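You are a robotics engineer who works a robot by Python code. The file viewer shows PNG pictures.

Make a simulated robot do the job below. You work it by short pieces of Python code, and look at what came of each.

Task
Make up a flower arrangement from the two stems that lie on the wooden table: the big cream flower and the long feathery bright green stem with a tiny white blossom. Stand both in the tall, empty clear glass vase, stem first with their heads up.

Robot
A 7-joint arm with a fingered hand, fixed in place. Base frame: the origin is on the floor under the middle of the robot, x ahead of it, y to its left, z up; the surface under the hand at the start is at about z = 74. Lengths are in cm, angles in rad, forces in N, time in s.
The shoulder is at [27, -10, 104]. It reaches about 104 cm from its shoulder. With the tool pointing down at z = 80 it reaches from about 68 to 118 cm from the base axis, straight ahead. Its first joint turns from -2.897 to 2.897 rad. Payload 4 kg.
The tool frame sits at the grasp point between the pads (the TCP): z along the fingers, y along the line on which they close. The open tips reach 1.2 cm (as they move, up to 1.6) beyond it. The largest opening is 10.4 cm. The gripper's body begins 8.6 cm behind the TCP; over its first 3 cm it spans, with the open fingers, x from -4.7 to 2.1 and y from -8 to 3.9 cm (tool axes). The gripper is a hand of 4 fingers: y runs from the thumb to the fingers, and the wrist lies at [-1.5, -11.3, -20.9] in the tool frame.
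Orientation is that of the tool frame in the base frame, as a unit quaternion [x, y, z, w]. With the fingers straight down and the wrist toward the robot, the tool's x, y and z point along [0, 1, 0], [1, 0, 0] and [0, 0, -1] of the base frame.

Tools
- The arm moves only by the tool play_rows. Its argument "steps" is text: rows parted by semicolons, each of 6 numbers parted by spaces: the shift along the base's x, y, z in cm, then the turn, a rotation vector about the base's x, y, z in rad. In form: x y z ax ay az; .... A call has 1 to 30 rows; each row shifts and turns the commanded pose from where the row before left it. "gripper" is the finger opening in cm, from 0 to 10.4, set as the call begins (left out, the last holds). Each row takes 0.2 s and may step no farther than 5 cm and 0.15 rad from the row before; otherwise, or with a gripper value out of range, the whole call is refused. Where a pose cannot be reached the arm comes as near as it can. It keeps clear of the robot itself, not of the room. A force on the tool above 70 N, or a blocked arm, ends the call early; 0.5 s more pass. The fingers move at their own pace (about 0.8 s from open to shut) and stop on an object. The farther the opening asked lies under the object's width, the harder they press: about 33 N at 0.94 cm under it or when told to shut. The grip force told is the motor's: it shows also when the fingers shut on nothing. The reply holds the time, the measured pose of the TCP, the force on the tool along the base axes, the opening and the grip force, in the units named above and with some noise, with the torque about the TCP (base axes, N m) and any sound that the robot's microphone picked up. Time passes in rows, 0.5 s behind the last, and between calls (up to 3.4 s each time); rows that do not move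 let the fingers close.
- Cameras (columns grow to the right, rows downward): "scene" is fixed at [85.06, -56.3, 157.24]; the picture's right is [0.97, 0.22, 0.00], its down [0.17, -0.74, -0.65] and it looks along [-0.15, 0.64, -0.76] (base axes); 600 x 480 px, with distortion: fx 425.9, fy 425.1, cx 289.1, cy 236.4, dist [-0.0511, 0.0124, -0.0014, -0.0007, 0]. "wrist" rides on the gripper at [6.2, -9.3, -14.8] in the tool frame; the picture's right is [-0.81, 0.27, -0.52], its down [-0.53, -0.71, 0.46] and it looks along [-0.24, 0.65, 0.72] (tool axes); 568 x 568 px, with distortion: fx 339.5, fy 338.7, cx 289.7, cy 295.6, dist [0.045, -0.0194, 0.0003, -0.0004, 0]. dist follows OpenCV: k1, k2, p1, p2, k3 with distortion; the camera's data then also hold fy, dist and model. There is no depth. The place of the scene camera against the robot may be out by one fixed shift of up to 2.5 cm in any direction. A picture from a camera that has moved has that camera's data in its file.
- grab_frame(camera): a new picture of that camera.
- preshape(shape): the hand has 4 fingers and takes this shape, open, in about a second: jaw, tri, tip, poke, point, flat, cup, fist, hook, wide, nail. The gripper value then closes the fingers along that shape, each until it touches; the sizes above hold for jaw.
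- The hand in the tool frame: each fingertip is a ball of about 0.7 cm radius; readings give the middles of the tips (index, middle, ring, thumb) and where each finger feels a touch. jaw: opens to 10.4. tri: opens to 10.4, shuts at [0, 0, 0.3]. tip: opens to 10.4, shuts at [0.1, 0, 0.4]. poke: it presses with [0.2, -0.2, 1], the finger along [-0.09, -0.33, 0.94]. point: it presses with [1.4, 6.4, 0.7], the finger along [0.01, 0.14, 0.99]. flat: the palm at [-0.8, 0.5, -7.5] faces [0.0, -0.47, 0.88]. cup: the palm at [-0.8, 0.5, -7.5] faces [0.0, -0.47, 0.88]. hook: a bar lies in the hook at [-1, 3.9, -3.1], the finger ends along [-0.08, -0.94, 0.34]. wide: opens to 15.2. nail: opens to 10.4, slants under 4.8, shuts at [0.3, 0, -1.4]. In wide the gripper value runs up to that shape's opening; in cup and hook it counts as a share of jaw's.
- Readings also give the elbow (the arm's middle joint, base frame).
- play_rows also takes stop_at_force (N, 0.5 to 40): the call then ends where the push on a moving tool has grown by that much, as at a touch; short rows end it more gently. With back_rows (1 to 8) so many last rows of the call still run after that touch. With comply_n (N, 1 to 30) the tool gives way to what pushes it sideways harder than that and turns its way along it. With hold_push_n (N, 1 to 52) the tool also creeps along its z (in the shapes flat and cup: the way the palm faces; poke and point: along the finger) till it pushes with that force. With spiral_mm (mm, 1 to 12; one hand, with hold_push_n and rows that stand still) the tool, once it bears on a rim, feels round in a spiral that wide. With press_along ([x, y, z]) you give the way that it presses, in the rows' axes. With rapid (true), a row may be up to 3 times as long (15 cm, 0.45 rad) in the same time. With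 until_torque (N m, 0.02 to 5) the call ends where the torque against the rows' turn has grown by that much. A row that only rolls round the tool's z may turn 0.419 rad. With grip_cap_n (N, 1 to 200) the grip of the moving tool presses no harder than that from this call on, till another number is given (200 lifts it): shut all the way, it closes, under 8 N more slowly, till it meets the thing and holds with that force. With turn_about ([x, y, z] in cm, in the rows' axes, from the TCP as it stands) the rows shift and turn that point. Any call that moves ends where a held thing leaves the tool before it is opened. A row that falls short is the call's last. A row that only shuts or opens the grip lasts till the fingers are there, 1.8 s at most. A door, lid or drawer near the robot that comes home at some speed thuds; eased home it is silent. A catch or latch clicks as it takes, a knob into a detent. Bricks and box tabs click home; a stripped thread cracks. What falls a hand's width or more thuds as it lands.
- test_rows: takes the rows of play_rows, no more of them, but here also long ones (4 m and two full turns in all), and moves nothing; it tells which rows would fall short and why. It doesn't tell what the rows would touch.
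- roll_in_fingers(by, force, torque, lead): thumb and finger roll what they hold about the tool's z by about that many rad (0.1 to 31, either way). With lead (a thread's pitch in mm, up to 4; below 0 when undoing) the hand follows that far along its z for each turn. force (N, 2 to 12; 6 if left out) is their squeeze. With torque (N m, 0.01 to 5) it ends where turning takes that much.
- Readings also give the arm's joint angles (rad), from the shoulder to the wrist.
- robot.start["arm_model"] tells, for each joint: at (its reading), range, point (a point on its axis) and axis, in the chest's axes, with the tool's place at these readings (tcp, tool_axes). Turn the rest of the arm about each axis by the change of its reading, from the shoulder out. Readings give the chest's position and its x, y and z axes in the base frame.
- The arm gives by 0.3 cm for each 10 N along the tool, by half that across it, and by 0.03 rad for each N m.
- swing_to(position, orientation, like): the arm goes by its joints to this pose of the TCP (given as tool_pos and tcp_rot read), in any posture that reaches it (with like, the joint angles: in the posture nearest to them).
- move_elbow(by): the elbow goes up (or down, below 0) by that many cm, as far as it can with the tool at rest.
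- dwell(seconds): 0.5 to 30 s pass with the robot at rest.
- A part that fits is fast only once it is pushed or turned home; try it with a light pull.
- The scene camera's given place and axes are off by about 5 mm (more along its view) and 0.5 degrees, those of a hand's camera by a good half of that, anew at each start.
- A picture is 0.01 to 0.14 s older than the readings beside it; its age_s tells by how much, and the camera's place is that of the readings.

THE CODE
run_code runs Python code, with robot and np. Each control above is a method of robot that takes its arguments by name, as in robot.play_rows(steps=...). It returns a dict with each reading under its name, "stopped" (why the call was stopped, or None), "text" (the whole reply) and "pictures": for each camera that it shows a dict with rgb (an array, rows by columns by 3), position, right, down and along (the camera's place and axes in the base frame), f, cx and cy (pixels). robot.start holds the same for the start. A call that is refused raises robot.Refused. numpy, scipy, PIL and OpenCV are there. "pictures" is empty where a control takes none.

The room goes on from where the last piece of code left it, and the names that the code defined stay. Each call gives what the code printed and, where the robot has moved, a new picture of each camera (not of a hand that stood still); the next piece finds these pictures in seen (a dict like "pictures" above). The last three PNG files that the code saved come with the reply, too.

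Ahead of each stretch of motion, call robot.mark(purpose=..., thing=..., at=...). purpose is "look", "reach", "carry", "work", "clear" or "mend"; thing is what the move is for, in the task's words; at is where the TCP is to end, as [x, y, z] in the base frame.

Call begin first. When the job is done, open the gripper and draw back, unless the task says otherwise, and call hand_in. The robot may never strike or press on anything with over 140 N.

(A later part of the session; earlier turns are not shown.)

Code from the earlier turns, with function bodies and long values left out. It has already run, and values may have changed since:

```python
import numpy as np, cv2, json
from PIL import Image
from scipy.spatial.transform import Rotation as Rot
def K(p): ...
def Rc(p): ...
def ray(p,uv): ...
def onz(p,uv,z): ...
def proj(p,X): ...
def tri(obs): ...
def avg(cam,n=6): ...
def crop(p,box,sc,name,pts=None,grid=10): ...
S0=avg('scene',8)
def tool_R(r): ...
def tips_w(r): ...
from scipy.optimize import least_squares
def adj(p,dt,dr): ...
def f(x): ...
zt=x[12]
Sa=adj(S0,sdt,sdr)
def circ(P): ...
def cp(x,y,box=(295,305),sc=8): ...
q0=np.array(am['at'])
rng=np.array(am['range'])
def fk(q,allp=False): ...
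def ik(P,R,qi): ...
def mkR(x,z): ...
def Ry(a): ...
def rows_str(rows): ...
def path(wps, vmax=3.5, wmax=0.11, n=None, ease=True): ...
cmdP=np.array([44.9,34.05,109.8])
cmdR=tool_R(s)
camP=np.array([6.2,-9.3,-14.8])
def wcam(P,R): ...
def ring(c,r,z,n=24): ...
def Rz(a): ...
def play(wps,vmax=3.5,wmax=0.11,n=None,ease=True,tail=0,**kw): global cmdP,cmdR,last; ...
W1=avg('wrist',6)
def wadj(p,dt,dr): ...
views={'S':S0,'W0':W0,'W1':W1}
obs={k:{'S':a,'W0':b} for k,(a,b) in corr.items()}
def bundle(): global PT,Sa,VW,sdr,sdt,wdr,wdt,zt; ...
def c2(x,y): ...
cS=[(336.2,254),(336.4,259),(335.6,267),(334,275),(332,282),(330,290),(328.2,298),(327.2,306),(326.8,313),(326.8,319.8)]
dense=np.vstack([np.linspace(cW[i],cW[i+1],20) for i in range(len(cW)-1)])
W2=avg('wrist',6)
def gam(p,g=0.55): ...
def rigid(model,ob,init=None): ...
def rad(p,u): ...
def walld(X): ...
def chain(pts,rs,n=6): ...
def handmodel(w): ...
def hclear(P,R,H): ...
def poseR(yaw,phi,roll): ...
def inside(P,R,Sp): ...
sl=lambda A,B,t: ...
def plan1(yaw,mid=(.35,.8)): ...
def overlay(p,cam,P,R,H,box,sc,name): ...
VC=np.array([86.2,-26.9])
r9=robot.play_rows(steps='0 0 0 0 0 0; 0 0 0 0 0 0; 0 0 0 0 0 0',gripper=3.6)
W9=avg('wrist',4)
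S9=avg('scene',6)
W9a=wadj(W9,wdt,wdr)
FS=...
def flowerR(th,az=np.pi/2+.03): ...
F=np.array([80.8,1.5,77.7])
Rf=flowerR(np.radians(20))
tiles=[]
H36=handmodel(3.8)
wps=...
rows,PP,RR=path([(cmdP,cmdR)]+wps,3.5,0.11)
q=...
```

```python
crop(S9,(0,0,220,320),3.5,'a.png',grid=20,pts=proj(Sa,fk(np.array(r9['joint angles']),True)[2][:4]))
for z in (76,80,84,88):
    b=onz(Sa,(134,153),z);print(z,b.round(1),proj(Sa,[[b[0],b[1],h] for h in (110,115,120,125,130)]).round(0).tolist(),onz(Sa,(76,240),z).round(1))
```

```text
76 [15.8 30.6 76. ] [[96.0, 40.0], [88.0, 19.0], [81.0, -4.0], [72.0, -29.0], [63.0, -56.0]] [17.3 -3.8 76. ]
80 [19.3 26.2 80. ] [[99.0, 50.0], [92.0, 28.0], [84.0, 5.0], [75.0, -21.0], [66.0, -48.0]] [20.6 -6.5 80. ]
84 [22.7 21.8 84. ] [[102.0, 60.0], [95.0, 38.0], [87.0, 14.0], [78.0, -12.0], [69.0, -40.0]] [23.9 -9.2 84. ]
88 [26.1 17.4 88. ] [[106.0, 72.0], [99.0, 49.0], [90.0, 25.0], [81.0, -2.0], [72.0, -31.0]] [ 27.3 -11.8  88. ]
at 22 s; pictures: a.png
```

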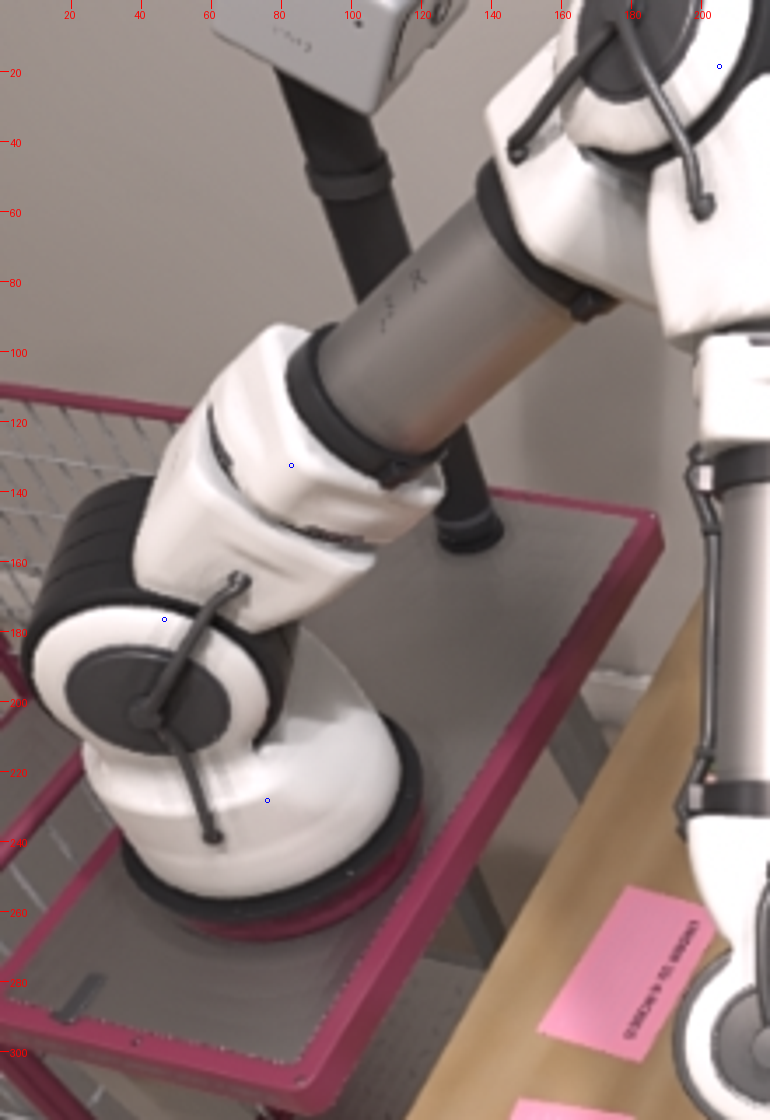

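```python
def ik_el(P,R,qi,ey):
    def g(q):
        p,r,pts=fk(q,True);return np.r_[p-P,30*Rot.from_matrix(r@R.T).as_rotvec(),0.3*(pts[3][1]-ey),0.02*(q-qi)]
    o=least_squares(g,np.clip(qi,rng[:,0]+.021,rng[:,1]-.021),bounds=(rng[:,0]+.02,rng[:,1]-.02));return o.x,np.linalg.norm(o.fun[:6])
for name,qi in [('neg',np.array([-1.31,1.19,-1.32,2.14,-1.32,-0.51,1.93])),('pos',np.array([-1.2,1.1,-1.2,2.1,1.5,0.5,-1.0])),('pos2',np.array([-.3,.4,0,2.1,0,0.5,1.0]))]:
    q=qi.copy()
    for ey in (27,20,14,8,2,-4,-10,-16,-22):
        q,e=ik_el(F+[0,0,7],Rf,q,ey);print(name,ey,q.round(2),round(e,2),fk(q,True)[2][3].round(0))
```

```text
neg 27 [-1.31  1.17 -1.3   2.14 -1.32 -0.49  1.92] 0.0 [ 41.  27. 120.]
neg 20 [-1.16  0.89 -1.02  2.14 -1.13 -0.17  1.57] 0.0 [ 44.  20. 129.]
neg 14 [-0.99  0.73 -0.77  2.14  0.7  -0.09 -0.37] 0.0 [ 46.  14. 134.]
neg 8 [-0.77  0.63 -0.47  2.14  1.25 -0.26 -1.01] 0.0 [ 48.   8. 136.]
neg 2 [-0.49  0.58 -0.13  2.14  1.32 -0.43 -1.16] 0.0 [ 51.   2. 137.]
neg -4 [-0.19  0.59  0.23  2.14  1.32 -0.61 -1.25] 0.0 [ 53.  -4. 137.]
neg -10 [ 0.07  0.65  0.56  2.14  1.29 -0.79 -1.32] 0.0 [ 55. -10. 136.]
neg -16 [ 0.28  0.77  0.84  2.14  1.26 -0.98 -1.4 ] 0.0 [ 58. -16. 133.]
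neg -22 [ 0.44  0.94  1.09  2.14  1.2  -1.2  -1.49] 0.0 [ 60. -22. 128.]
pos 27 [-1.31  1.17 -1.3   2.14  1.82  0.49 -1.22] 0.0 [ 41.  27. 120.]
pos 20 [-1.16  0.89 -1.02  2.14  2.01  0.17 -1.57] 0.0 [ 44.  20. 129.]
pos 14 [-1.05  0.77 -0.86  2.14  2.84  0.06 -2.48] 0.3 [ 45.  16. 133.]
pos 8 [-1.01  0.74 -0.82  2.13  2.84  0.05 -2.51] 1.07 [ 46.  14. 133.]
pos 2 [-0.96  0.71 -0.78  2.12  2.84  0.04 -2.55] 1.86 [ 46.  13. 134.]
pos -4 [-0.91  0.69 -0.73  2.12  2.84  0.03 -2.58] 2.68 [ 47.  11. 135.]
pos -10 [-0.85  0.66 -0.68  2.11  2.84  0.02 -2.62] 3.51 [ 47.  10. 136.]
pos -16 [-0.79  0.63 -0.63  2.11  2.84  0.02 -2.65] 4.35 [ 48.   8. 136.]
pos -22 [-0.73  0.61 -0.57  2.11  2.84  0.01 -2.69] 5.21 [ 48.   6. 137.]
pos2 27 [-1.31  1.17 -1.3   2.14 -1.32 -0.49  1.92] 0.0 [ 41.  27. 120.]
pos2 20 [-1.16  0.89 -1.02  2.14 -1.13 -0.17  1.57] 0.0 [ 44.  20. 129.]
pos2 14 [-0.99  0.73 -0.77  2.14  0.7  -0.09 -0.37] 0.0 [ 46.  14. 134.]
pos2 8 [-0.77  0.63 -0.47  2.14  1.25 -0.26 -1.01] 0.0 [ 48.   8. 136.]
pos2 2 [-0.49  0.58 -0.13  2.14  1.32 -0.43 -1.16] 0.0 [ 51.   2. 137.]
pos2 -4 [-0.19  0.59  0.23  2.14  1.32 -0.61 -1.25] 0.0 [ 53.  -4. 137.]
pos2 -10 [ 0.07  0.65  0.56  2.14  1.29 -0.79 -1.32] 0.0 [ 55. -10. 136.]
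pos2 -16 [ 0.28  0.77  0.84  2.14  1.26 -0.98 -1.4 ] 0.0 [ 58. -16. 133.]
pos2 -22 [ 0.44  0.94  1.09  2.14  1.2  -1.2  -1.49] 0.0 [ 60. -22. 128.]
at 22 s; pictures: none, as the robot has not moved
```

```python
qn=np.array(r9['joint angles'])
def sim(wps,q,start=None,vmax=3.5,wmax=.11):
    rows,PP,RR=path([start or (cmdP,cmdR)]+wps,vmax,wmax);Q=[];E=0
    for p,r in zip(PP,RR):
        q,e=ik(p,r.as_matrix(),q);Q.append(q);E=max(E,e)
    return np.array(Q),E,rows,PP,RR
for t1,t2,off in [(.45,.87,[0,0,0]),(.8,1,[0,0,0]),(.2,.6,[0,0,0]),(.6,.95,[0,.3,0]),(.6,.95,[-.3,0,0]),(.6,.95,[.3,0,0]),(.6,.95,[0,0,.3]),(.6,.95,[0,0,-.3])]:
    O=Rot.from_rotvec(off).as_matrix();O2=Rot.from_rotvec(np.array(off)*.5).as_matrix()
    w=[(cmdP+[-0.6,1.5,4.0],sl(cmdR,Rf,.05)),(np.array([85,-13,102.]),O@sl(cmdR,Rf,t1)),(np.array([81.5,-1.5,92.]),O2@sl(cmdR,Rf,t2)),(F+[0,0,7],Rf)]
    Q,E,rows,_,_=sim(w,qn);print(t1,t2,off,len(rows),Q[-1].round(2),fk(Q[-1],True)[2][3].round(0))
qa,_=ik(cmdP+[-0.6,1.5,4.0],cmdR,qn)
for ey in (8,2):
    qb,e=ik_el(F+[0,0,7],Rf,np.array([-.6,.6,-.3,2.14,-1.85,.35,2.05]),ey);print(qb.round(2),e)
    for t in np.linspace(0,1,11):
        p,R,pts=fk(qa+(qb-qa)*t,True);print('  ',p.round(1),hclear(p,R,H36).min().round(1),pts[3].round(0),R[:,2].round(2))
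```

```text
0.45 0.87 [0, 0, 0] 19 [-1.31  1.19 -1.32  2.14 -1.32 -0.51  1.93] [ 41.  27. 119.]
0.8 1 [0, 0, 0] 22 [-1.33  1.25 -1.36  2.14 -1.32 -0.58  1.97] [ 40.  28. 117.]
0.2 0.6 [0, 0, 0] 20 [-1.29  1.12 -1.26  2.14 -1.32 -0.44  1.89] [ 41.  26. 121.]
0.6 0.95 [0, 0.3, 0] 21 [-1.3   1.16 -1.3   2.14 -1.32 -0.49  1.92] [ 41.  27. 120.]
0.6 0.95 [-0.3, 0, 0] 21 [-1.33  1.24 -1.36  2.14 -1.32 -0.57  1.96] [ 40.  28. 117.]
0.6 0.95 [0.3, 0, 0] 19 [-1.31  1.19 -1.32  2.14 -1.32 -0.52  1.94] [ 41.  27. 119.]
0.6 0.95 [0, 0, 0.3] 21 [-1.33  1.25 -1.36  2.14 -1.32 -0.58  1.97] [ 40.  28. 117.]
0.6 0.95 [0, 0, -0.3] 20 [-1.29  1.12 -1.26  2.14 -1.32 -0.44  1.89] [ 41.  26. 122.]
[-0.77  0.63 -0.47  2.14 -1.89  0.26  2.14] 1.3983653827378267e-05
   [ 90.  -26.7 103.5] 4.5 [ 56.   1. 134.] [ 0.73  0.5  -0.47]
   [ 89.5 -22.8  98.7] 0.6 [ 55.   2. 134.] [ 0.61  0.52 -0.6 ]
   [ 88.4 -19.   94.4] -0.9 [ 54.   2. 134.] [ 0.46  0.52 -0.72]
   [ 86.7 -15.6  90.8] -1.2 [ 54.   3. 134.] [ 0.31  0.49 -0.81]
   [ 84.9 -12.7  88. ] 1.3 [ 53.   4. 135.] [ 0.17  0.42 -0.89]
   [ 83.1 -10.2  85.9] 4.5 [ 52.   5. 135.] [ 0.04  0.33 -0.94]
   [81.7 -8.  84.4] 7.6 [ 52.   5. 135.] [-0.06  0.2  -0.98]
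   [80.7 -5.9 83.6] 10.7 [ 51.   6. 135.] [-0.11  0.06 -0.99]
   [80.2 -3.8 83.5] 13.9 [ 50.   7. 136.] [-0.12 -0.09 -0.99]
   [80.3 -1.4 83.8] 17.0 [ 49.   7. 136.] [-0.08 -0.22 -0.97]
   [80.8  1.5 84.7] 20.6 [ 48.   8. 136.] [ 0.01 -0.34 -0.94]
[-0.49  0.58 -0.13  2.14 -1.83  0.43  1.98] 8.066241776195954e-06
   [ 90.  -26.7 103.5] 4.5 [ 56.   1. 134.] [ 0.73  0.5  -0.47]
   [ 89.4 -23.2  97.8] -0.1 [ 55.   1. 134.] [ 0.61  0.52 -0.61]
   [ 88.1 -19.7  92.9] -1.0 [ 55.   1. 134.] [ 0.46  0.51 -0.73]
   [ 86.2 -16.4  88.9] -1.4 [ 55.   1. 135.] [ 0.3   0.49 -0.82]
   [ 84.2 -13.3  85.8] 1.2 [ 54.   1. 135.] [ 0.14  0.43 -0.89]
   [ 82.4 -10.7  83.7] 4.4 [ 54.   1. 135.] [ 0.01  0.33 -0.94]
   [80.9 -8.4 82.3] 7.5 [ 53.   1. 136.] [-0.09  0.21 -0.97]
   [79.9 -6.2 81.8] 10.7 [ 53.   2. 136.] [-0.15  0.07 -0.99]
   [79.7 -4.  82.1] 14.0 [ 52.   2. 136.] [-0.15 -0.08 -0.99]
   [80.  -1.5 83. ] 17.1 [ 51.   2. 137.] [-0.09 -0.23 -0.97]
   [80.8  1.5 84.7] 20.6 [ 51.   2. 137.] [ 0.01 -0.34 -0.94]
at 22 s; pictures: none, as the robot has not moved
```

```python
w1=[(cmdP+[-0.6,1.5,4.0],sl(cmdR,Rf,.05)),(np.array([87,-18,103.5]),sl(cmdR,Rf,.22)),(np.array([84,-9,101.]),sl(cmdR,Rf,.4))]
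Q,E,rows,PP,RR=sim(w1,qn);qa=Q[-1];print(len(rows),qa.round(2),fk(qa,True)[2][3].round(0),min(hclear(p,r.as_matrix(),H36).min() for p,r in zip(PP[1:],RR[1:])))
for ey in (12,8,2):
    qb,e=ik_el(F+[0,0,7],Rf,np.array([-.6,.6,-.3,2.14,-1.85,.35,2.05]),ey);print(ey,qb.round(2),e)
    print([(fk(qa+(qb-qa)*t)[0].round(0).tolist(),float(hclear(*fk(qa+(qb-qa)*t),H36).min().round(1))) for t in np.linspace(0,1,7)])
    Q,E,_,_,_=sim([(F,Rf)],qb,(F+[0,0,7],Rf));qg=Q[-1];print('  grasp',qg.round(2),fk(qg,True)[2][3].round(0))
    for yaw in (0,.6,1.0,1.4,1.8):
        Rh=poseR(yaw,.6,0);Ph=np.r_[VC,111.]
        Q,E,rows,_,_=sim([(F+[0,0,6],Rf),(np.array([82,-6,98.]),sl(Rf,Rh,.5)),(np.array([84,-16,109.]),sl(Rf,Rh,.85)),(Ph,Rh),(Ph-[0,0,14],Rh)],qg,(F,Rf))
        el=np.array([fk(q,True)[2][3] for q in Q])
        print('  ',yaw,len(rows),round(E,2),Q[-1].round(2),'elbow y',el[:,1].min().round(0),el[:,1].max().round(0),el[-1].round(0),'wrist',fk(Q[-1],True)[2][5].round(0),'step',np.abs(np.diff(Q,axis=0)).max().round(2))
print('blossom',[onz(W9a,(462,496),zt+z).round(1) for z in (18,19,20)])
print('leaf',[onz(W9a,u,zt+z).round(1) for u,z in (((412,527),18.5),((372,567),20.5))])
```

```text
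9 [-1.09  0.78 -1.46  2.29 -0.95 -0.74  2.05] [ 44.  15. 134.] 2.166170043855825
12 [-0.93  0.69 -0.67  2.14 -2.09  0.14  2.4 ] 0.00010454299614662271
[([84.0, -9.0, 101.0], 8.7), ([82.0, -8.0, 95.0], 8.2), ([80.0, -7.0, 91.0], 9.5), ([79.0, -6.0, 88.0], 11.4), ([79.0, -4.0, 86.0], 13.9), ([79.0, -2.0, 85.0], 16.7), ([81.0, 2.0, 85.0], 20.6)]
  grasp [-0.73  0.79 -0.42  2.13 -2.26  0.32  2.57] [ 52.  10. 131.]
   0 27 0.0 [ 1.16  1.39  1.56  2.26 -2.5   1.74  2.98] elbow y -47.0 12.0 [ 47. -47. 112.] wrist [ 68. -16. 108.] step 0.41
   0.6 24 0.0 [ 1.42  1.05  1.33  2.25 -2.67  0.73  2.98] elbow y -46.0 12.0 [ 36. -46. 124.] wrist [ 65. -28. 108.] step 0.41
   1.0 23 0.0 [ 1.47  1.07  1.27  2.07 -2.79  0.16  2.83] elbow y -47.0 12.0 [ 34. -47. 124.] wrist [ 67. -36. 108.] step 0.42
   1.4 22 0.0 [ 1.33  0.99  1.05  1.81 -2.52 -0.44  2.42] elbow y -45.0 12.0 [ 39. -45. 126.] wrist [ 72. -43. 108.] step 0.47
   1.8 22 0.0 [ 0.69  0.82  0.12  1.49 -2.06 -1.27  2.06] elbow y -31.0 12.0 [ 53. -31. 130.] wrist [ 79. -47. 108.] step 0.38
8 [-0.77  0.63 -0.47  2.14 -1.89  0.26  2.14] 1.3983653827378267e-05
[([84.0, -9.0, 101.0], 8.7), ([82.0, -8.0, 95.0], 7.7), ([80.0, -7.0, 90.0], 8.9), ([79.0, -6.0, 87.0], 11.1), ([79.0, -4.0, 85.0], 13.9), ([79.0, -2.0, 84.0], 16.8), ([81.0, 2.0, 85.0], 20.6)]
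  grasp [-0.61  0.76 -0.28  2.13 -2.15  0.4   2.41] [ 54.   7. 132.]
   0 27 0.0 [ 1.16  1.39  1.56  2.26 -2.5   1.74  2.98] elbow y -47.0 8.0 [ 47. -47. 112.] wrist [ 68. -16. 108.] step 0.41
   0.6 24 0.0 [ 1.42  1.05  1.33  2.25 -2.67  0.73  2.98] elbow y -46.0 8.0 [ 36. -46. 124.] wrist [ 65. -28. 108.] step 0.41
   1.0 23 0.0 [ 1.47  1.07  1.27  2.07 -2.79  0.16  2.83] elbow y -47.0 8.0 [ 34. -47. 124.] wrist [ 67. -36. 108.] step 0.39
   1.4 22 0.0 [ 1.29  0.93  0.96  1.81 -2.35 -0.5   2.29] elbow y -43.0 8.0 [ 40. -43. 128.] wrist [ 72. -43. 108.] step 0.44
   1.8 22 0.0 [ 0.53  0.83 -0.14  1.49 -1.91 -1.4   2.01] elbow y -28.0 8.0 [ 56. -28. 130.] wrist [ 79. -47. 108.] step 0.27
2 [-0.49  0.58 -0.13  2.14 -1.83  0.43  1.98] 8.066241776195954e-06
[([84.0, -9.0, 101.0], 8.7), ([82.0, -9.0, 93.0], 7.0), ([80.0, -8.0, 87.0], 8.3), ([78.0, -7.0, 84.0], 11.0), ([78.0, -5.0, 82.0], 13.9), ([79.0, -2.0, 83.0], 16.9), ([81.0, 1.0, 85.0], 20.6)]
  grasp [-0.43  0.74 -0.05  2.13 -2.07  0.52  2.25] [ 56.   3. 133.]
   0 27 0.0 [ 1.16  1.39  1.56  2.26 -2.5   1.74  2.98] elbow y -47.0 3.0 [ 47. -47. 112.] wrist [ 68. -16. 108.] step 0.41
   0.6 24 0.0 [ 1.42  1.05  1.33  2.25 -2.67  0.73  2.98] elbow y -46.0 3.0 [ 36. -46. 124.] wrist [ 65. -28. 108.] step 0.36
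   1.0 23 0.0 [ 1.47  1.07  1.27  2.07 -2.79  0.16  2.83] elbow y -47.0 3.0 [ 34. -47. 124.] wrist [ 67. -36. 108.] step 0.31
   1.4 22 0.0 [ 1.23  0.87  0.86  1.81 -2.2  -0.56  2.19] elbow y -41.0 3.0 [ 41. -41. 129.] wrist [ 72. -43. 108.] step 0.39
   1.8 22 0.0 [ 0.46  0.84 -0.25  1.49 -1.85 -1.45  1.99] elbow y -26.0 3.0 [ 57. -26. 130.] wrist [ 79. -47. 108.] step 0.19
blossom [array([ 83.2, -29.6,  92.1]), array([ 82.9, -29.5,  93.1]), array([ 82.6, -29.3,  94.1])]
leaf [array([ 84. , -26.9,  92.6]), array([ 83.7, -24.5,  94.6])]
at 22 s; pictures: none, as the robot has not moved
```

```python
box=np.array([onz(Sa,(105,32),120),onz(Sa,(133,0),122),onz(Sa,(133,0),126),onz(Sa,(110,0),128)]);print(box.round(1))
boxc=np.array([[x_,y_,z_] for x_ in (33,) for y_ in (13,19,25) for z_ in (119,125,131)])
def mastd(q):
    pts=fk(q,True)[2];L=np.vstack([np.linspace(pts[1],pts[3],20),np.linspace(pts[3],pts[5],20)]);return np.linalg.norm(L[:,None]-boxc[None],axis=2).min()
print('start',mastd(q0),'natural',mastd(np.array([-1.3,1.11,-1.37,2.16,-1.33,-0.54,1.95])))
w1=[(cmdP+[-0.6,1.5,4.0],sl(cmdR,Rf,.05)),(np.array([87.5,-20,103.5]),sl(cmdR,Rf,.22)),(np.array([85.5,-13,102.]),sl(cmdR,Rf,.42))]
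Q,E,rows,PP,RR=sim(w1,qn);qa=Q[-1];print(len(rows),qa.round(2),fk(qa,True)[2][3].round(0),mastd(qa))
for ey in (20,18,16.5):
    qb,e=ik_el(F+[0,0,7],Rf,np.array([-1.16,.89,-1.02,2.14,-1.13,-.17,1.57]),ey);print(ey,qb.round(2),mastd(qb).round(1))
    print([(fk(qa+(qb-qa)*t)[0].round(0).tolist(),float(hclear(*fk(qa+(qb-qa)*t),H36).min().round(1))) for t in np.linspace(0,1,7)])
    Q,E,_,_,_=sim([(F,Rf)],qb,(F+[0,0,7],Rf));qg=Q[-1];print('  grasp',qg.round(2),fk(qg,True)[2][3].round(0),mastd(qg).round(1))
    for yaw in (.3,.6,1.0,1.4):
        Rh=poseR(yaw,.6,0);Ph=np.r_[VC,111.]
        Q,E,rows,_,_=sim([(F+[0,0,6],Rf),(np.array([82,-6,98.]),sl(Rf,Rh,.5)),(np.array([84,-16,109.]),sl(Rf,Rh,.85)),(Ph,Rh),(Ph-[0,0,14],Rh)],qg,(F,Rf))
        el=np.array([fk(q,True)[2][3] for q in Q])
        print('  ',yaw,len(rows),round(E,2),Q[-1].round(2),'elbow y',el[:,1].min().round(0),el[:,1].max().round(0),'mast',min(mastd(q) for q in Q).round(1),'step',np.abs(np.diff(Q,axis=0)).max().round(2))
```

```text
[[ 30.7  14.9 120. ]
 [ 31.7  25.7 122. ]
 [ 37.9  15.8 126. ]
 [ 37.1  10.2 128. ]]
start 3.129711340490104 natural 4.45872358484579
9 [-0.97  0.77 -1.45  2.22 -1.04 -0.78  2.04] [ 47.  12. 134.] 10.864078127089694
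20 [-1.16  0.89 -1.02  2.14 -1.13 -0.17  1.57] 6.1
[([86.0, -13.0, 102.0], 7.0), ([85.0, -10.0, 99.0], 6.6), ([85.0, -8.0, 95.0], 8.1), ([84.0, -5.0, 92.0], 10.8), ([83.0, -3.0, 89.0], 14.1), ([82.0, -1.0, 87.0], 17.4), ([81.0, 1.0, 85.0], 20.6)]
  grasp [-1.19  1.14 -1.06  2.13 -0.91 -0.34  1.53] [ 45.  25. 120.] 7.1
   0.3 25 0.0 [-0.6   0.79 -1.11  2.29 -0.34 -0.76  2.1 ] elbow y 0.0 25.0 mast 5.1 step 0.16
   0.6 24 0.0 [-0.37  0.73 -1.    2.25 -0.65 -1.    2.02] elbow y -5.0 25.0 mast 5.5 step 0.16
   1.0 23 0.0 [-0.1   0.75 -0.88  2.07 -1.05 -1.26  1.98] elbow y -10.0 25.0 mast 5.5 step 0.14
   1.4 22 0.0 [ 0.07  0.83 -0.79  1.81 -1.36 -1.49  1.96] elbow y -15.0 25.0 mast 5.5 step 0.13
18 [-1.11  0.83 -0.94  2.14 -0.86 -0.1   1.26] 7.2
[([86.0, -13.0, 102.0], 7.0), ([86.0, -11.0, 99.0], 6.5), ([86.0, -8.0, 96.0], 7.9), ([85.0, -6.0, 93.0], 10.5), ([84.0, -3.0, 90.0], 13.7), ([83.0, -1.0, 87.0], 17.2), ([81.0, 2.0, 85.0], 20.6)]
  grasp [-1.13  1.06 -0.96  2.13 -0.73 -0.26  1.29] [ 46.  23. 123.] 7.0
   0.3 25 0.0 [-0.52  0.7  -0.99  2.29 -0.26 -0.72  1.93] elbow y -3.0 23.0 mast 6.2 step 0.19
   0.6 24 0.0 [-0.29  0.66 -0.89  2.25 -0.63 -0.94  1.93] elbow y -7.0 23.0 mast 6.6 step 0.17
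   1.0 23 0.0 [-0.    0.68 -0.73  2.07 -1.08 -1.16  1.92] elbow y -13.0 23.0 mast 6.5 step 0.14
   1.4 22 0.0 [ 0.2   0.76 -0.6   1.81 -1.44 -1.37  1.94] elbow y -18.0 23.0 mast 6.5 step 0.2
16.5 [-1.07  0.79 -0.88  2.14 -0.38 -0.07  0.76] 7.9
[([86.0, -13.0, 102.0], 7.0), ([87.0, -11.0, 99.0], 6.8), ([87.0, -9.0, 97.0], 7.8), ([87.0, -6.0, 94.0], 10.0), ([86.0, -4.0, 91.0], 13.0), ([84.0, -1.0, 88.0], 16.7), ([81.0, 1.0, 85.0], 20.6)]
  grasp [-1.05  0.97 -0.84  2.13 -0.31 -0.2   0.81] [ 48.  20. 126.] 8.1
   0.3 25 0.0 [-0.36  0.58 -0.77  2.29 -0.11 -0.69  1.67] elbow y -6.0 20.0 mast 7.8 step 0.23
   0.6 24 0.0 [-0.11  0.56 -0.66  2.25 -0.59 -0.85  1.76] elbow y -11.0 20.0 mast 8.0 step 0.22
   1.0 23 0.0 [ 0.3   0.57 -0.34  2.07 -1.13 -0.96  1.8 ] elbow y -19.0 20.0 mast 8.0 step 0.25
   1.4 22 0.0 [ 1.46  1.37  1.48  1.81 -0.68  0.46  0.36] elbow y -51.0 20.0 mast 7.9 step 0.57
at 22 s; pictures: none, as the robot has not moved
```

```python
qb,e=ik_el(F+[0,0,7.5],Rf,np.array([-.6,.6,-.3,2.14,-1.85,.35,2.05]),4);print(qb.round(2),mastd(qb))
Hfull=np.vstack([H36,[[6.2,-9.3,-14.8,3.5]]])
for Pm,t in [((87,-17,104),.25),((86,-15,104),.3),((85,-13,104),.35),((85,-13,106),.35),((84.5,-11,104),.45)]:
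    w1=[(cmdP+[-0.6,1.5,3.5],sl(cmdR,Rf,.04)),(np.array(Pm,float),sl(cmdR,Rf,t))]
    Q,E,rows,PP,RR=sim(w1,qn);qa=Q[-1]
    sw=[fk(qa+(qb-qa)*t) for t in np.linspace(0,1,21)]
    print(Pm,len(rows),fk(qa,True)[2][3].round(0),mastd(qa).round(1),'rows clear',[float(hclear(p,r.as_matrix(),H36).min().round(1)) for p,r in zip(PP,RR)],'swing clear',min(hclear(p,R,Hfull).min() for p,R in sw).round(1),'low',min(((Hfull[:,:3]@R.T+p)[:,2]-Hfull[:,3]).min() for p,R in sw).round(1))
```

```text
[-0.6   0.58 -0.26  2.14 -1.81  0.37  2.  ] 16.32920913732389
(87, -17, 104) 7 [ 49.   8. 135.] 13.8 rows clear [0.7, 1.9, 4.0, 5.1, 6.1, 6.3, 6.7, 7.0] swing clear 1.3 low 82.4
(86, -15, 104) 8 [ 47.  10. 136.] 12.2 rows clear [0.7, 1.9, 4.0, 5.0, 6.0, 6.2, 6.6, 7.2, 7.5] swing clear 2.8 low 82.6
(85, -13, 104) 8 [ 45.  12. 136.] 10.6 rows clear [0.7, 2.0, 4.3, 5.3, 6.1, 6.3, 7.0, 7.8, 8.4] swing clear 4.4 low 82.7
(85, -13, 106) 8 [ 44.  11. 137.] 10.0 rows clear [0.7, 2.0, 4.2, 5.9, 7.2, 7.9, 8.8, 9.8, 10.3] swing clear 4.9 low 83.3
(84.5, -11, 104) 10 [ 44.  13. 135.] 8.9 rows clear [0.7, 1.9, 4.2, 5.1, 5.9, 6.2, 6.4, 7.1, 8.2, 9.3, 10.0] swing clear 5.8 low 82.9
at 22 s; pictures: none, as the robot has not moved
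```

```python
robot.mark(purpose='reach',thing='big cream flower',at=F.round(1).tolist())
r10=play([(cmdP+[-0.6,1.5,3.5],sl(cmdR,Rf,.04)),(np.array([85.5,-12.5,104.]),sl(cmdR,Rf,.35))],n=9)
qa=np.array(r10['joint angles'])
cl=min(hclear(*fk(qa+(qb-qa)*t),Hfull).min() for t in np.linspace(0,1,21));print('swing clear',cl)
if r10['stopped'] is None and cl>3.5:
    Ph=F+[0,0,7.5]
    r11=robot.swing_to(position=Ph.round(2).tolist(),orientation=Rot.from_matrix(Rf).as_quat().round(5).tolist(),like=qb.round(3).tolist());print(r11['text'])
    cmdP,cmdR=Ph,Rf
    W11=avg('wrist',6);S11=avg('scene',6);W11a=wadj(W11,wdt,wdr)
    crop(W11,(0,220,330,500),3.4,'a.png',grid=20,pts=proj(W11a,FS))
    crop(S11,(295,290,405,435),8,'b.png',grid=10)
```

```text
time: 25.0
tool_pos: [85.39, -12.58, 104.08]
tcp_rot: [0.843, 0.444, 0.298, -0.063]
contact_force: [-0.3, -0.1, -0.2]
torque: [-0.01, 0.0, -0.03]
gripper_width: 3.76
grasp_force: 0.0
shape: tri
fingertips: [[0.91, 2.47, 0.36], [-0.85, 2.51, 0.29], [-2.54, -0.72, -5.6], [0.04, -2.67, 0.32]]
joint angles: [-1.012, 0.705, -1.475, 2.243, -1.012, -0.752, 2.096]
elbow: [45.19, 11.43, 136.18]
joints allow a turn about the tool's z of: [0.349, -5.76]
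chest position: [27.07, 0.07, 103.9]
chest axes: [[1.0, 0.0001, -0.0017], [-0.0001, 1.0, 0.0004], [0.0017, -0.0004, 1.0]]
err [-0.11 -0.08  0.08] [ 0.005 -0.003 -0.004]
swing clear 4.869682423140994
time: 27.4
tool_pos: [80.88, 1.5, 85.14]
tcp_rot: [0.687, 0.705, -0.121, 0.127]
contact_force: [0.7, -0.2, 0.4]
torque: [0.0, 0.01, -0.02]
gripper_width: 3.76
grasp_force: 0.1
shape: tri
fingertips: [[0.91, 2.47, 0.36], [-0.85, 2.51, 0.29], [-2.54, -0.72, -5.6], [0.04, -2.67, 0.32]]
joint angles: [-0.6, 0.572, -0.262, 2.147, -1.808, 0.379, 1.997]
elbow: [49.24, 4.09, 137.86]
chest position: [27.07, 0.07, 103.9]
chest axes: [[1.0, 0.0, -0.0018], [0.0, 1.0, 0.0003], [0.0018, -0.0003, 1.0]]
at 27 s; pictures: scene, wrist, a.png, b.png
```

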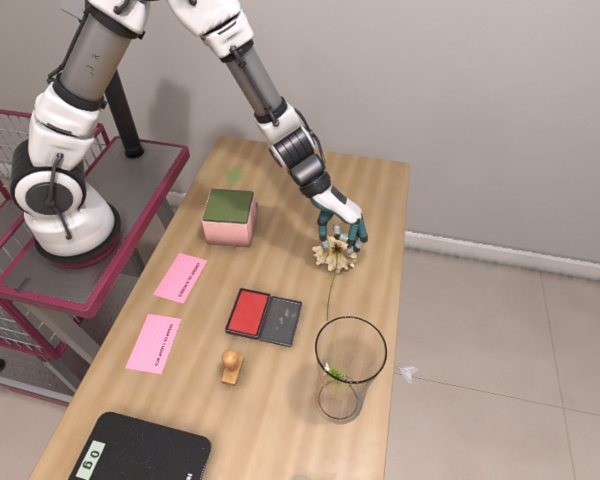

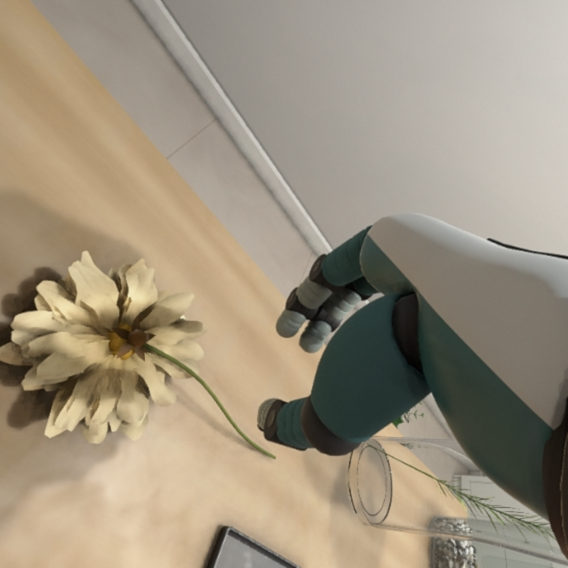

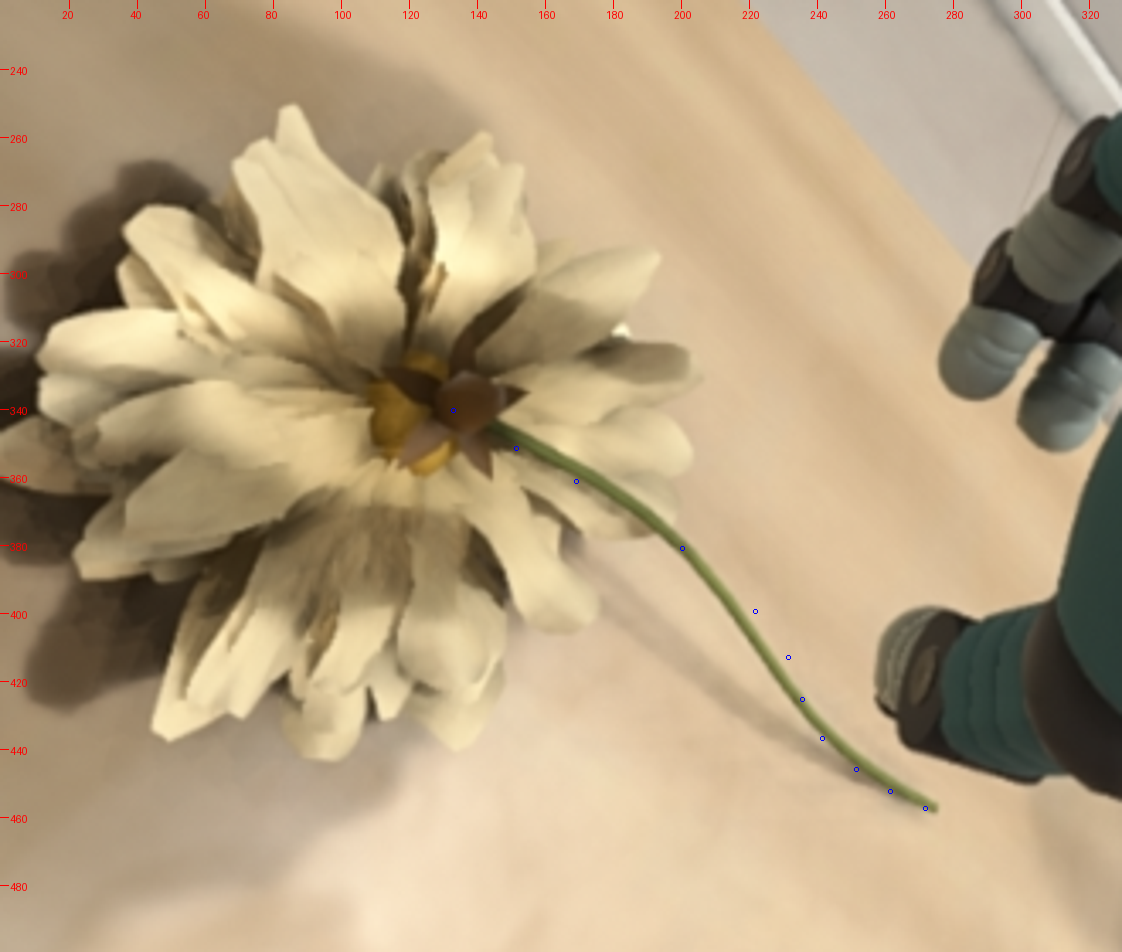

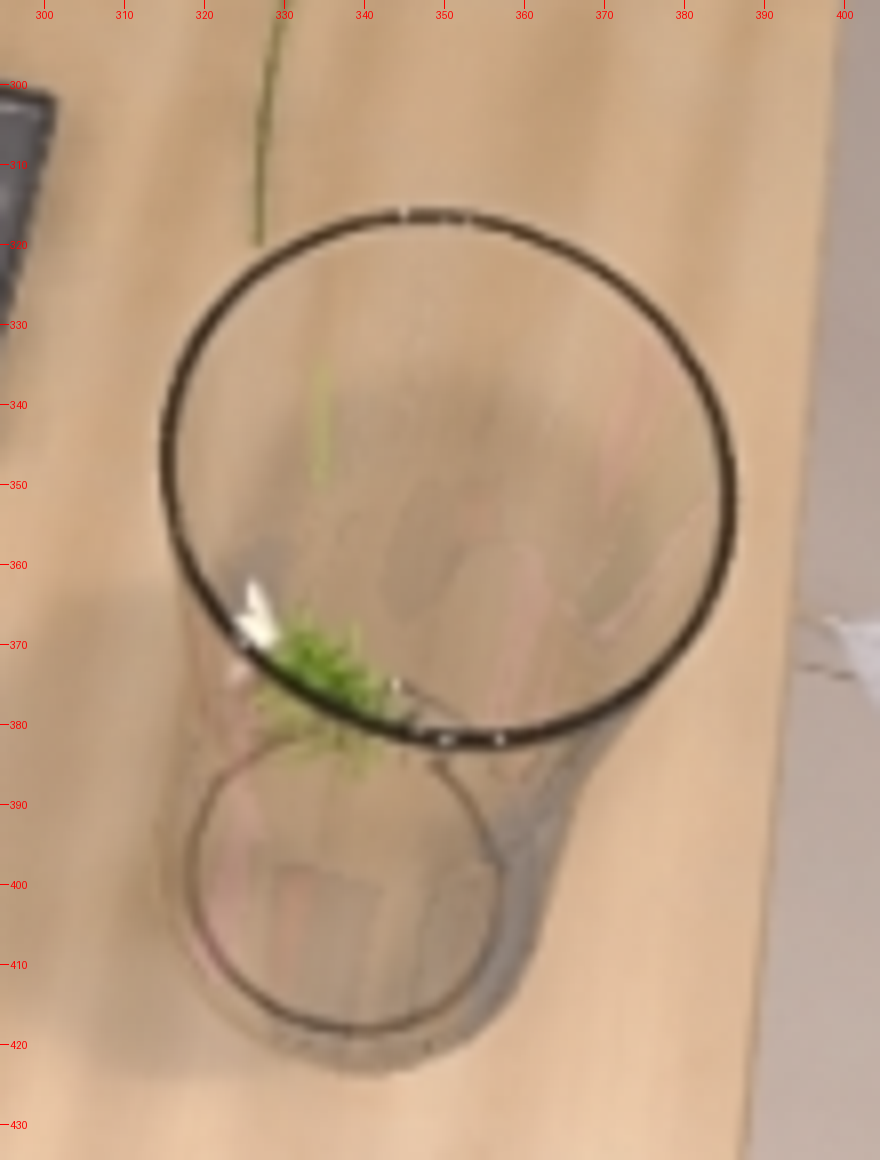

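```python
views['W2']=W2;obs['end']['W2']=(380.5,505);obs['blos']['W2']=(194,355)
views['W11']=W11;obs['cfoot']['W11']=(275,457.5);obs['knob']['W11']=(137,338)
bundle();Wc=VW['W11'];Wb=VW['W1']
print({k:PT[k].round(2).tolist() for k in ('knob','cfoot','end','blos')},(Wc['position']-W11['position']).round(2))
c11=np.array([cp(*a,(0,220),3.4) for a in [(495,428),(540,450),(590,476),(635,505),(680,546),(720,596),(760,652),(800,703),(845,748),(890,781),(937,808)]])
denseS=np.vstack([np.linspace(cS[i],cS[i+1],20) for i in range(len(cS)-1)]+[np.linspace((336,248.3),cS[0],20)])
FS2=[PT['knob']]
for u in c11:
    zs=np.arange(zt-.5,zt+6,.01);Ps=np.array([onz(Wc,u,z) for z in zs]);d=np.linalg.norm(proj(Sa,Ps)[:,None]-denseS[None],axis=2).min(1)
    d1=np.linalg.norm(proj(Wb,Ps)[:,None]-dense[None],axis=2).min(1)
    print(u.round(0),Ps[d.argmin()].round(2),Ps[d1.argmin()].round(2));FS2.append(Ps[(d**2+.6*d1**2).argmin()])
FS2=np.array(FS2)
petW=[(193,293.5),(202,323),(203,352),(198,374),(174,400),(85,250),(142,258),(152,269),(48,437),(95,443),(135,440),(11,324),(22,385),(37,284),(68,268)]
E=[]
for u in petW: E+=list(proj(Sa,[onz(Wc,u,z) for z in np.arange(74.5,78.1,.5)]))
crop(S0,(305,225,365,285),16,'a.png',grid=5,pts=E)
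E=[]
for u in petW[:5]: E+=list(proj(Wb,[onz(Wc,u,z) for z in np.arange(74.5,78.1,.5)]))
crop(W1,(225,240,320,345),10,'b.png',grid=5,pts=E)
crop(gam(W11,.8),(100,280,260,440),7,'c.png',grid=10)
```

```text
[-1.348e+00 -5.520e-01 -1.708e+00 -4.000e-03  0.000e+00  4.000e-03
  1.860e-01  1.070e-01 -2.000e-02 -4.000e-03  2.000e-03 -2.000e-03
  7.412e+01] 7.8
{'knob': [80.18, 6.63, 77.94], 'cfoot': [81.18, -10.63, 74.3], 'end': [75.68, 21.88, 74.33], 'blos': [94.24, 26.19, 76.19]} [ 0.07  0.21 -0.11]
[145. 345.] [80.31  5.87 77.56] [80.28  5.89 77.62]
[158. 352.] [80.46  5.01 77.65] [80.52  4.96 77.52]
[173. 360.] [80.65  3.95 77.66] [80.75  3.86 77.46]
[186. 368.] [80.79  2.84 77.6 ] [80.87  2.77 77.44]
[200. 380.] [80.88  1.39 77.26] [80.9   1.37 77.23]
[211. 395.] [80.87 -0.33 76.67] [80.79 -0.21 76.85]
[223. 411.] [80.71 -2.2  76.13] [80.64 -2.09 76.29]
[235. 426.] [80.6  -4.16 75.59] [80.55 -4.07 75.71]
[248. 440.] [80.61 -6.25 75.16] [80.62 -6.27 75.13]
[261. 449.] [80.79 -8.29 74.81] [80.87 -8.45 74.63]
[275. 457.] [ 81.18 -10.59  74.36] [ 81.19 -10.61  74.34]
at 27 s; pictures: a.png, b.png, c.png
```

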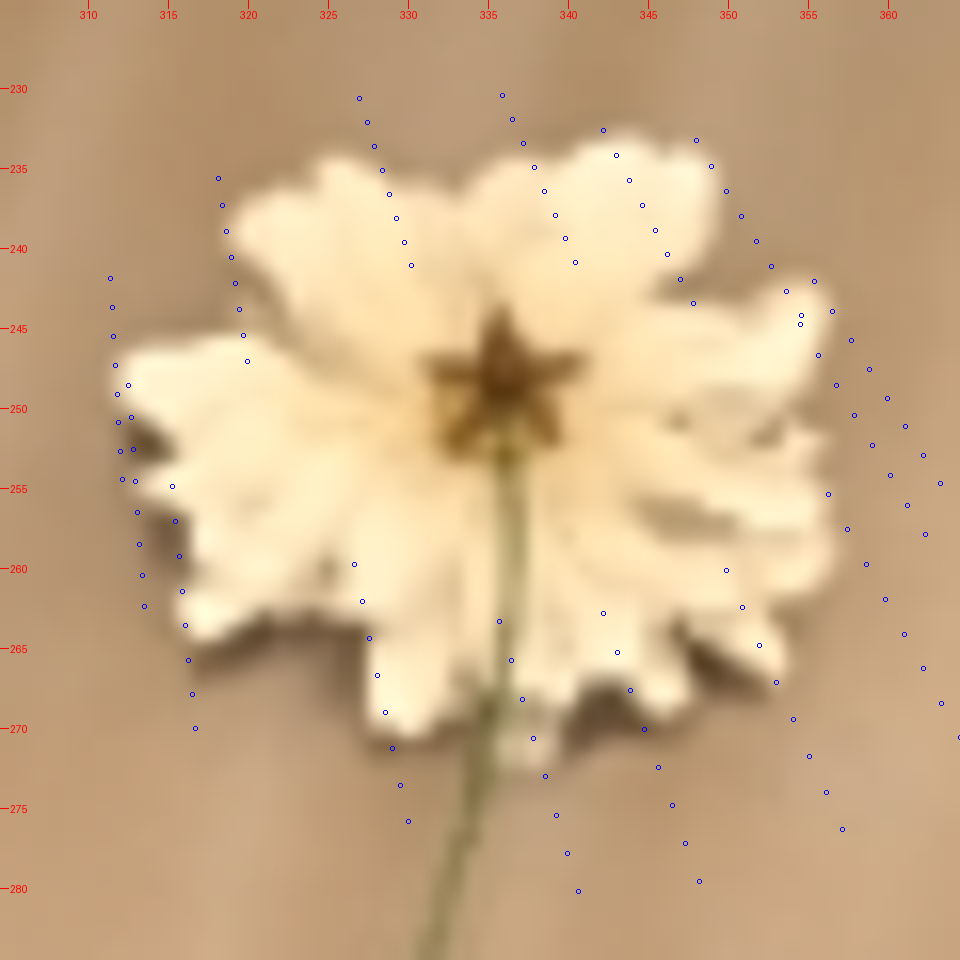

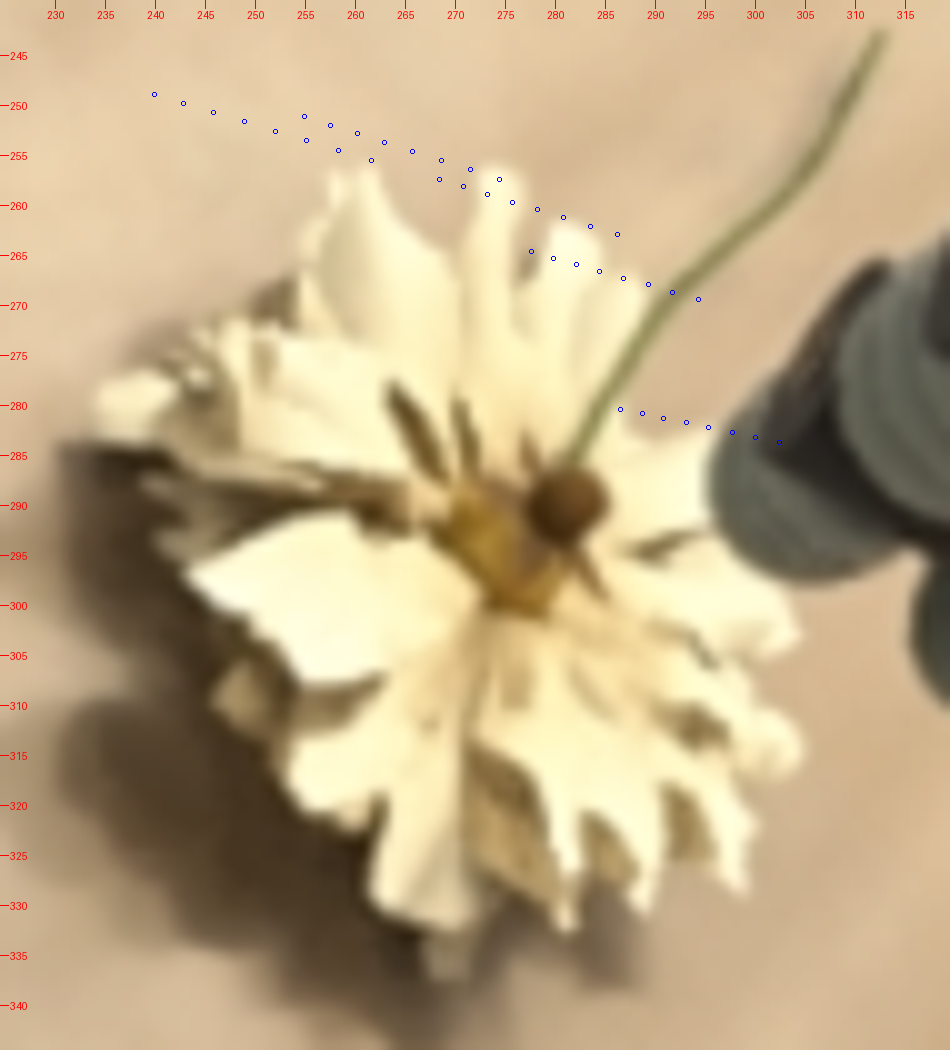

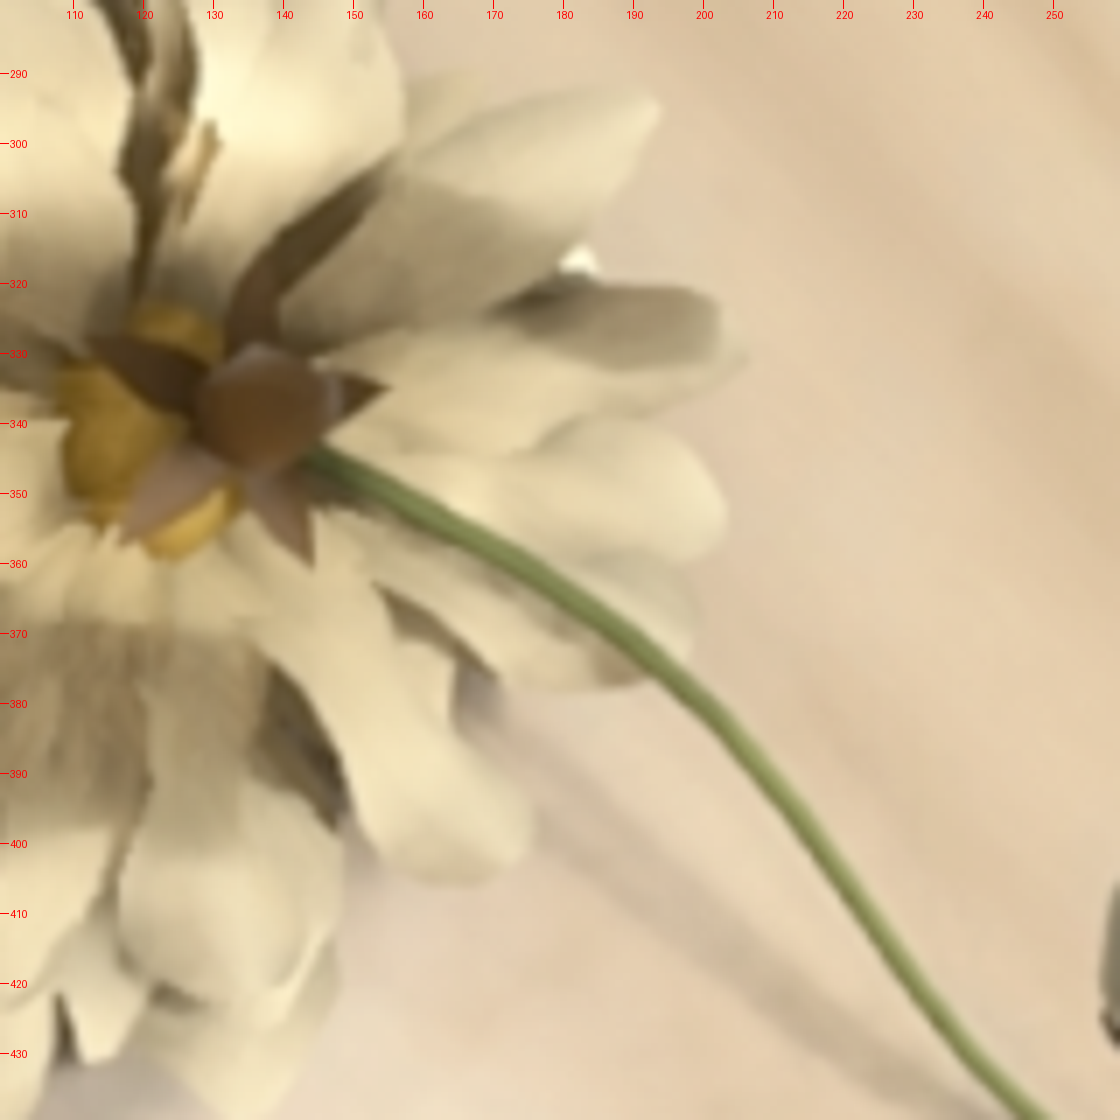

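```python
petz=[76.5,76.3,76.4,76.7,76.0,77.2,76.6,76.3,76.3,76.3,75.9,77.6,76.8,77.7,77.2]
PET=np.array([onz(Wc,u,z) for u,z in zip(petW,petz)]);print(PET.round(1))
print(FS2.round(2))
Rf=flowerR(0.0,np.radians(86));F=np.array([80.77,-1.1,76.75])
qn=np.array(r11['joint angles'])
Q,E,rows,PP,RR=sim([(F+[0,0,2.6],Rf),(F,Rf)],qn)
for q in Q: print(q.round(2),fk(q,True)[2][3].round(0),mastd(q).round(1))
qg=Q[-1]
print(robot.test_rows(steps=rows_str(rows))['text'])
```

```text
[[86.1  4.9 76.5]
 [84.9  3.  76.3]
 [83.1  1.8 76.4]
 [81.4  1.4 76.7]
 [79.4  1.6 76. ]
 [82.7 11.7 77.2]
 [85.3  9.2 76.6]
 [85.4  8.2 76.3]
 [74.4  6.6 76.3]
 [75.1  4.5 76.3]
 [76.3  2.5 75.9]
 [77.3 11.4 77.6]
 [75.6  9.2 76.8]
 [79.4 12.  77.7]
 [81.2 11.6 77.2]]
[[ 80.18   6.63  77.94]
 [ 80.28   5.89  77.62]
 [ 80.51   4.97  77.53]
 [ 80.74   3.87  77.48]
 [ 80.84   2.79  77.5 ]
 [ 80.89   1.38  77.25]
 [ 80.8   -0.23  76.82]
 [ 80.67  -2.15  76.21]
 [ 80.57  -4.1   75.67]
 [ 80.61  -6.26  75.15]
 [ 80.86  -8.44  74.64]
 [ 81.18 -10.59  74.36]]
[-0.6   0.58 -0.26  2.14 -1.81  0.37  2.  ] [ 49.   4. 137.] 16.3
[-0.56  0.58 -0.24  2.15 -1.87  0.36  2.06] [ 50.   3. 138.] 16.9
[-0.46  0.57 -0.16  2.17 -2.02  0.34  2.22] [ 51.   1. 138.] 18.4
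[-0.27  0.57 -0.01  2.19 -2.23  0.36  2.42] [ 52.  -3. 138.] 20.6
[-0.11  0.61  0.13  2.2  -2.4   0.39  2.58] [ 54.  -7. 137.] 22.3
[-0.02  0.66  0.21  2.21 -2.5   0.44  2.67] [ 56.  -9. 135.] 23.3
[ 0.    0.71  0.23  2.2  -2.54  0.48  2.7 ] [ 57.  -9. 134.] 23.7
[ 0.01  0.73  0.24  2.2  -2.55  0.5   2.71] [ 58.  -9. 133.] 23.8
every row is in reach
fingertips at the last pose, as now bent (base frame): [[83.3, -0.4, 76.3], [83.2, -2.1, 76.4], [79.9, -3.5, 82.3], [78.2, -0.9, 76.4]]
at 27 s; pictures: scene, wrist
```

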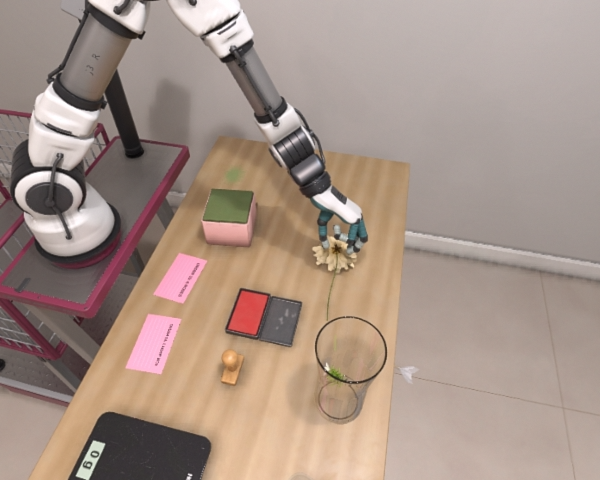

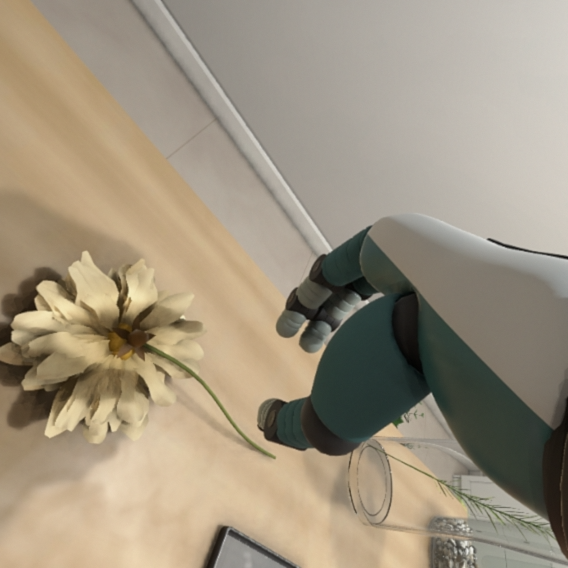

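```python
F=np.array([80.77,-0.95,76.8])
robot.mark(purpose='reach',thing='big cream flower',at=F.round(1).tolist())
r12=play([(F+[0,0,2.5],Rf)],n=6,gripper=2.2)
W12=avg('wrist',6);S12=avg('scene',6);W12a=wadj(W12,wdt,wdr)
R12=tool_R(r12);P12=W12['position']-R12@camP;print(P12)
crop(W12,(130,280,400,520),4,'a.png',grid=20,pts=np.vstack([proj(W12a,FS2),proj(W12a,np.array(r12['fingertips'])@R12.T+P12)]))
crop(S12,(300,220,380,330),9,'b.png',grid=10,pts=proj(Sa,np.array(r12['fingertips'])@R12.T+P12))
```

```text
time: 29.1
tool_pos: [80.78, -0.9, 79.28]
tcp_rot: [0.73, 0.683, 0.0, -0.001]
contact_force: [-0.8, 0.7, 1.4]
torque: [0.01, 0.02, 0.0]
gripper_width: 2.31
grasp_force: 0.0
shape: tri
fingertips: [[0.89, 1.88, 0.49], [-0.84, 1.81, 0.43], [-2.54, -0.72, -5.6], [-0.03, -2.04, 0.28]]
joint angles: [-0.007, 0.66, 0.222, 2.215, -2.513, 0.449, 2.679]
elbow: [55.89, -9.01, 135.15]
joints allow a turn about the tool's z of: [3.665, -6.109]
chest position: [27.08, 0.04, 103.9]
chest axes: [[1.0, 0.0001, -0.0018], [-0.0001, 1.0, 0.0007], [0.0018, -0.0007, 1.0]]
err [ 0.01  0.05 -0.02] [0.001 0.001 0.003]
[80.79719959 -0.90265842 79.40796896]
at 29 s; pictures: scene, wrist, a.png, b.png
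```

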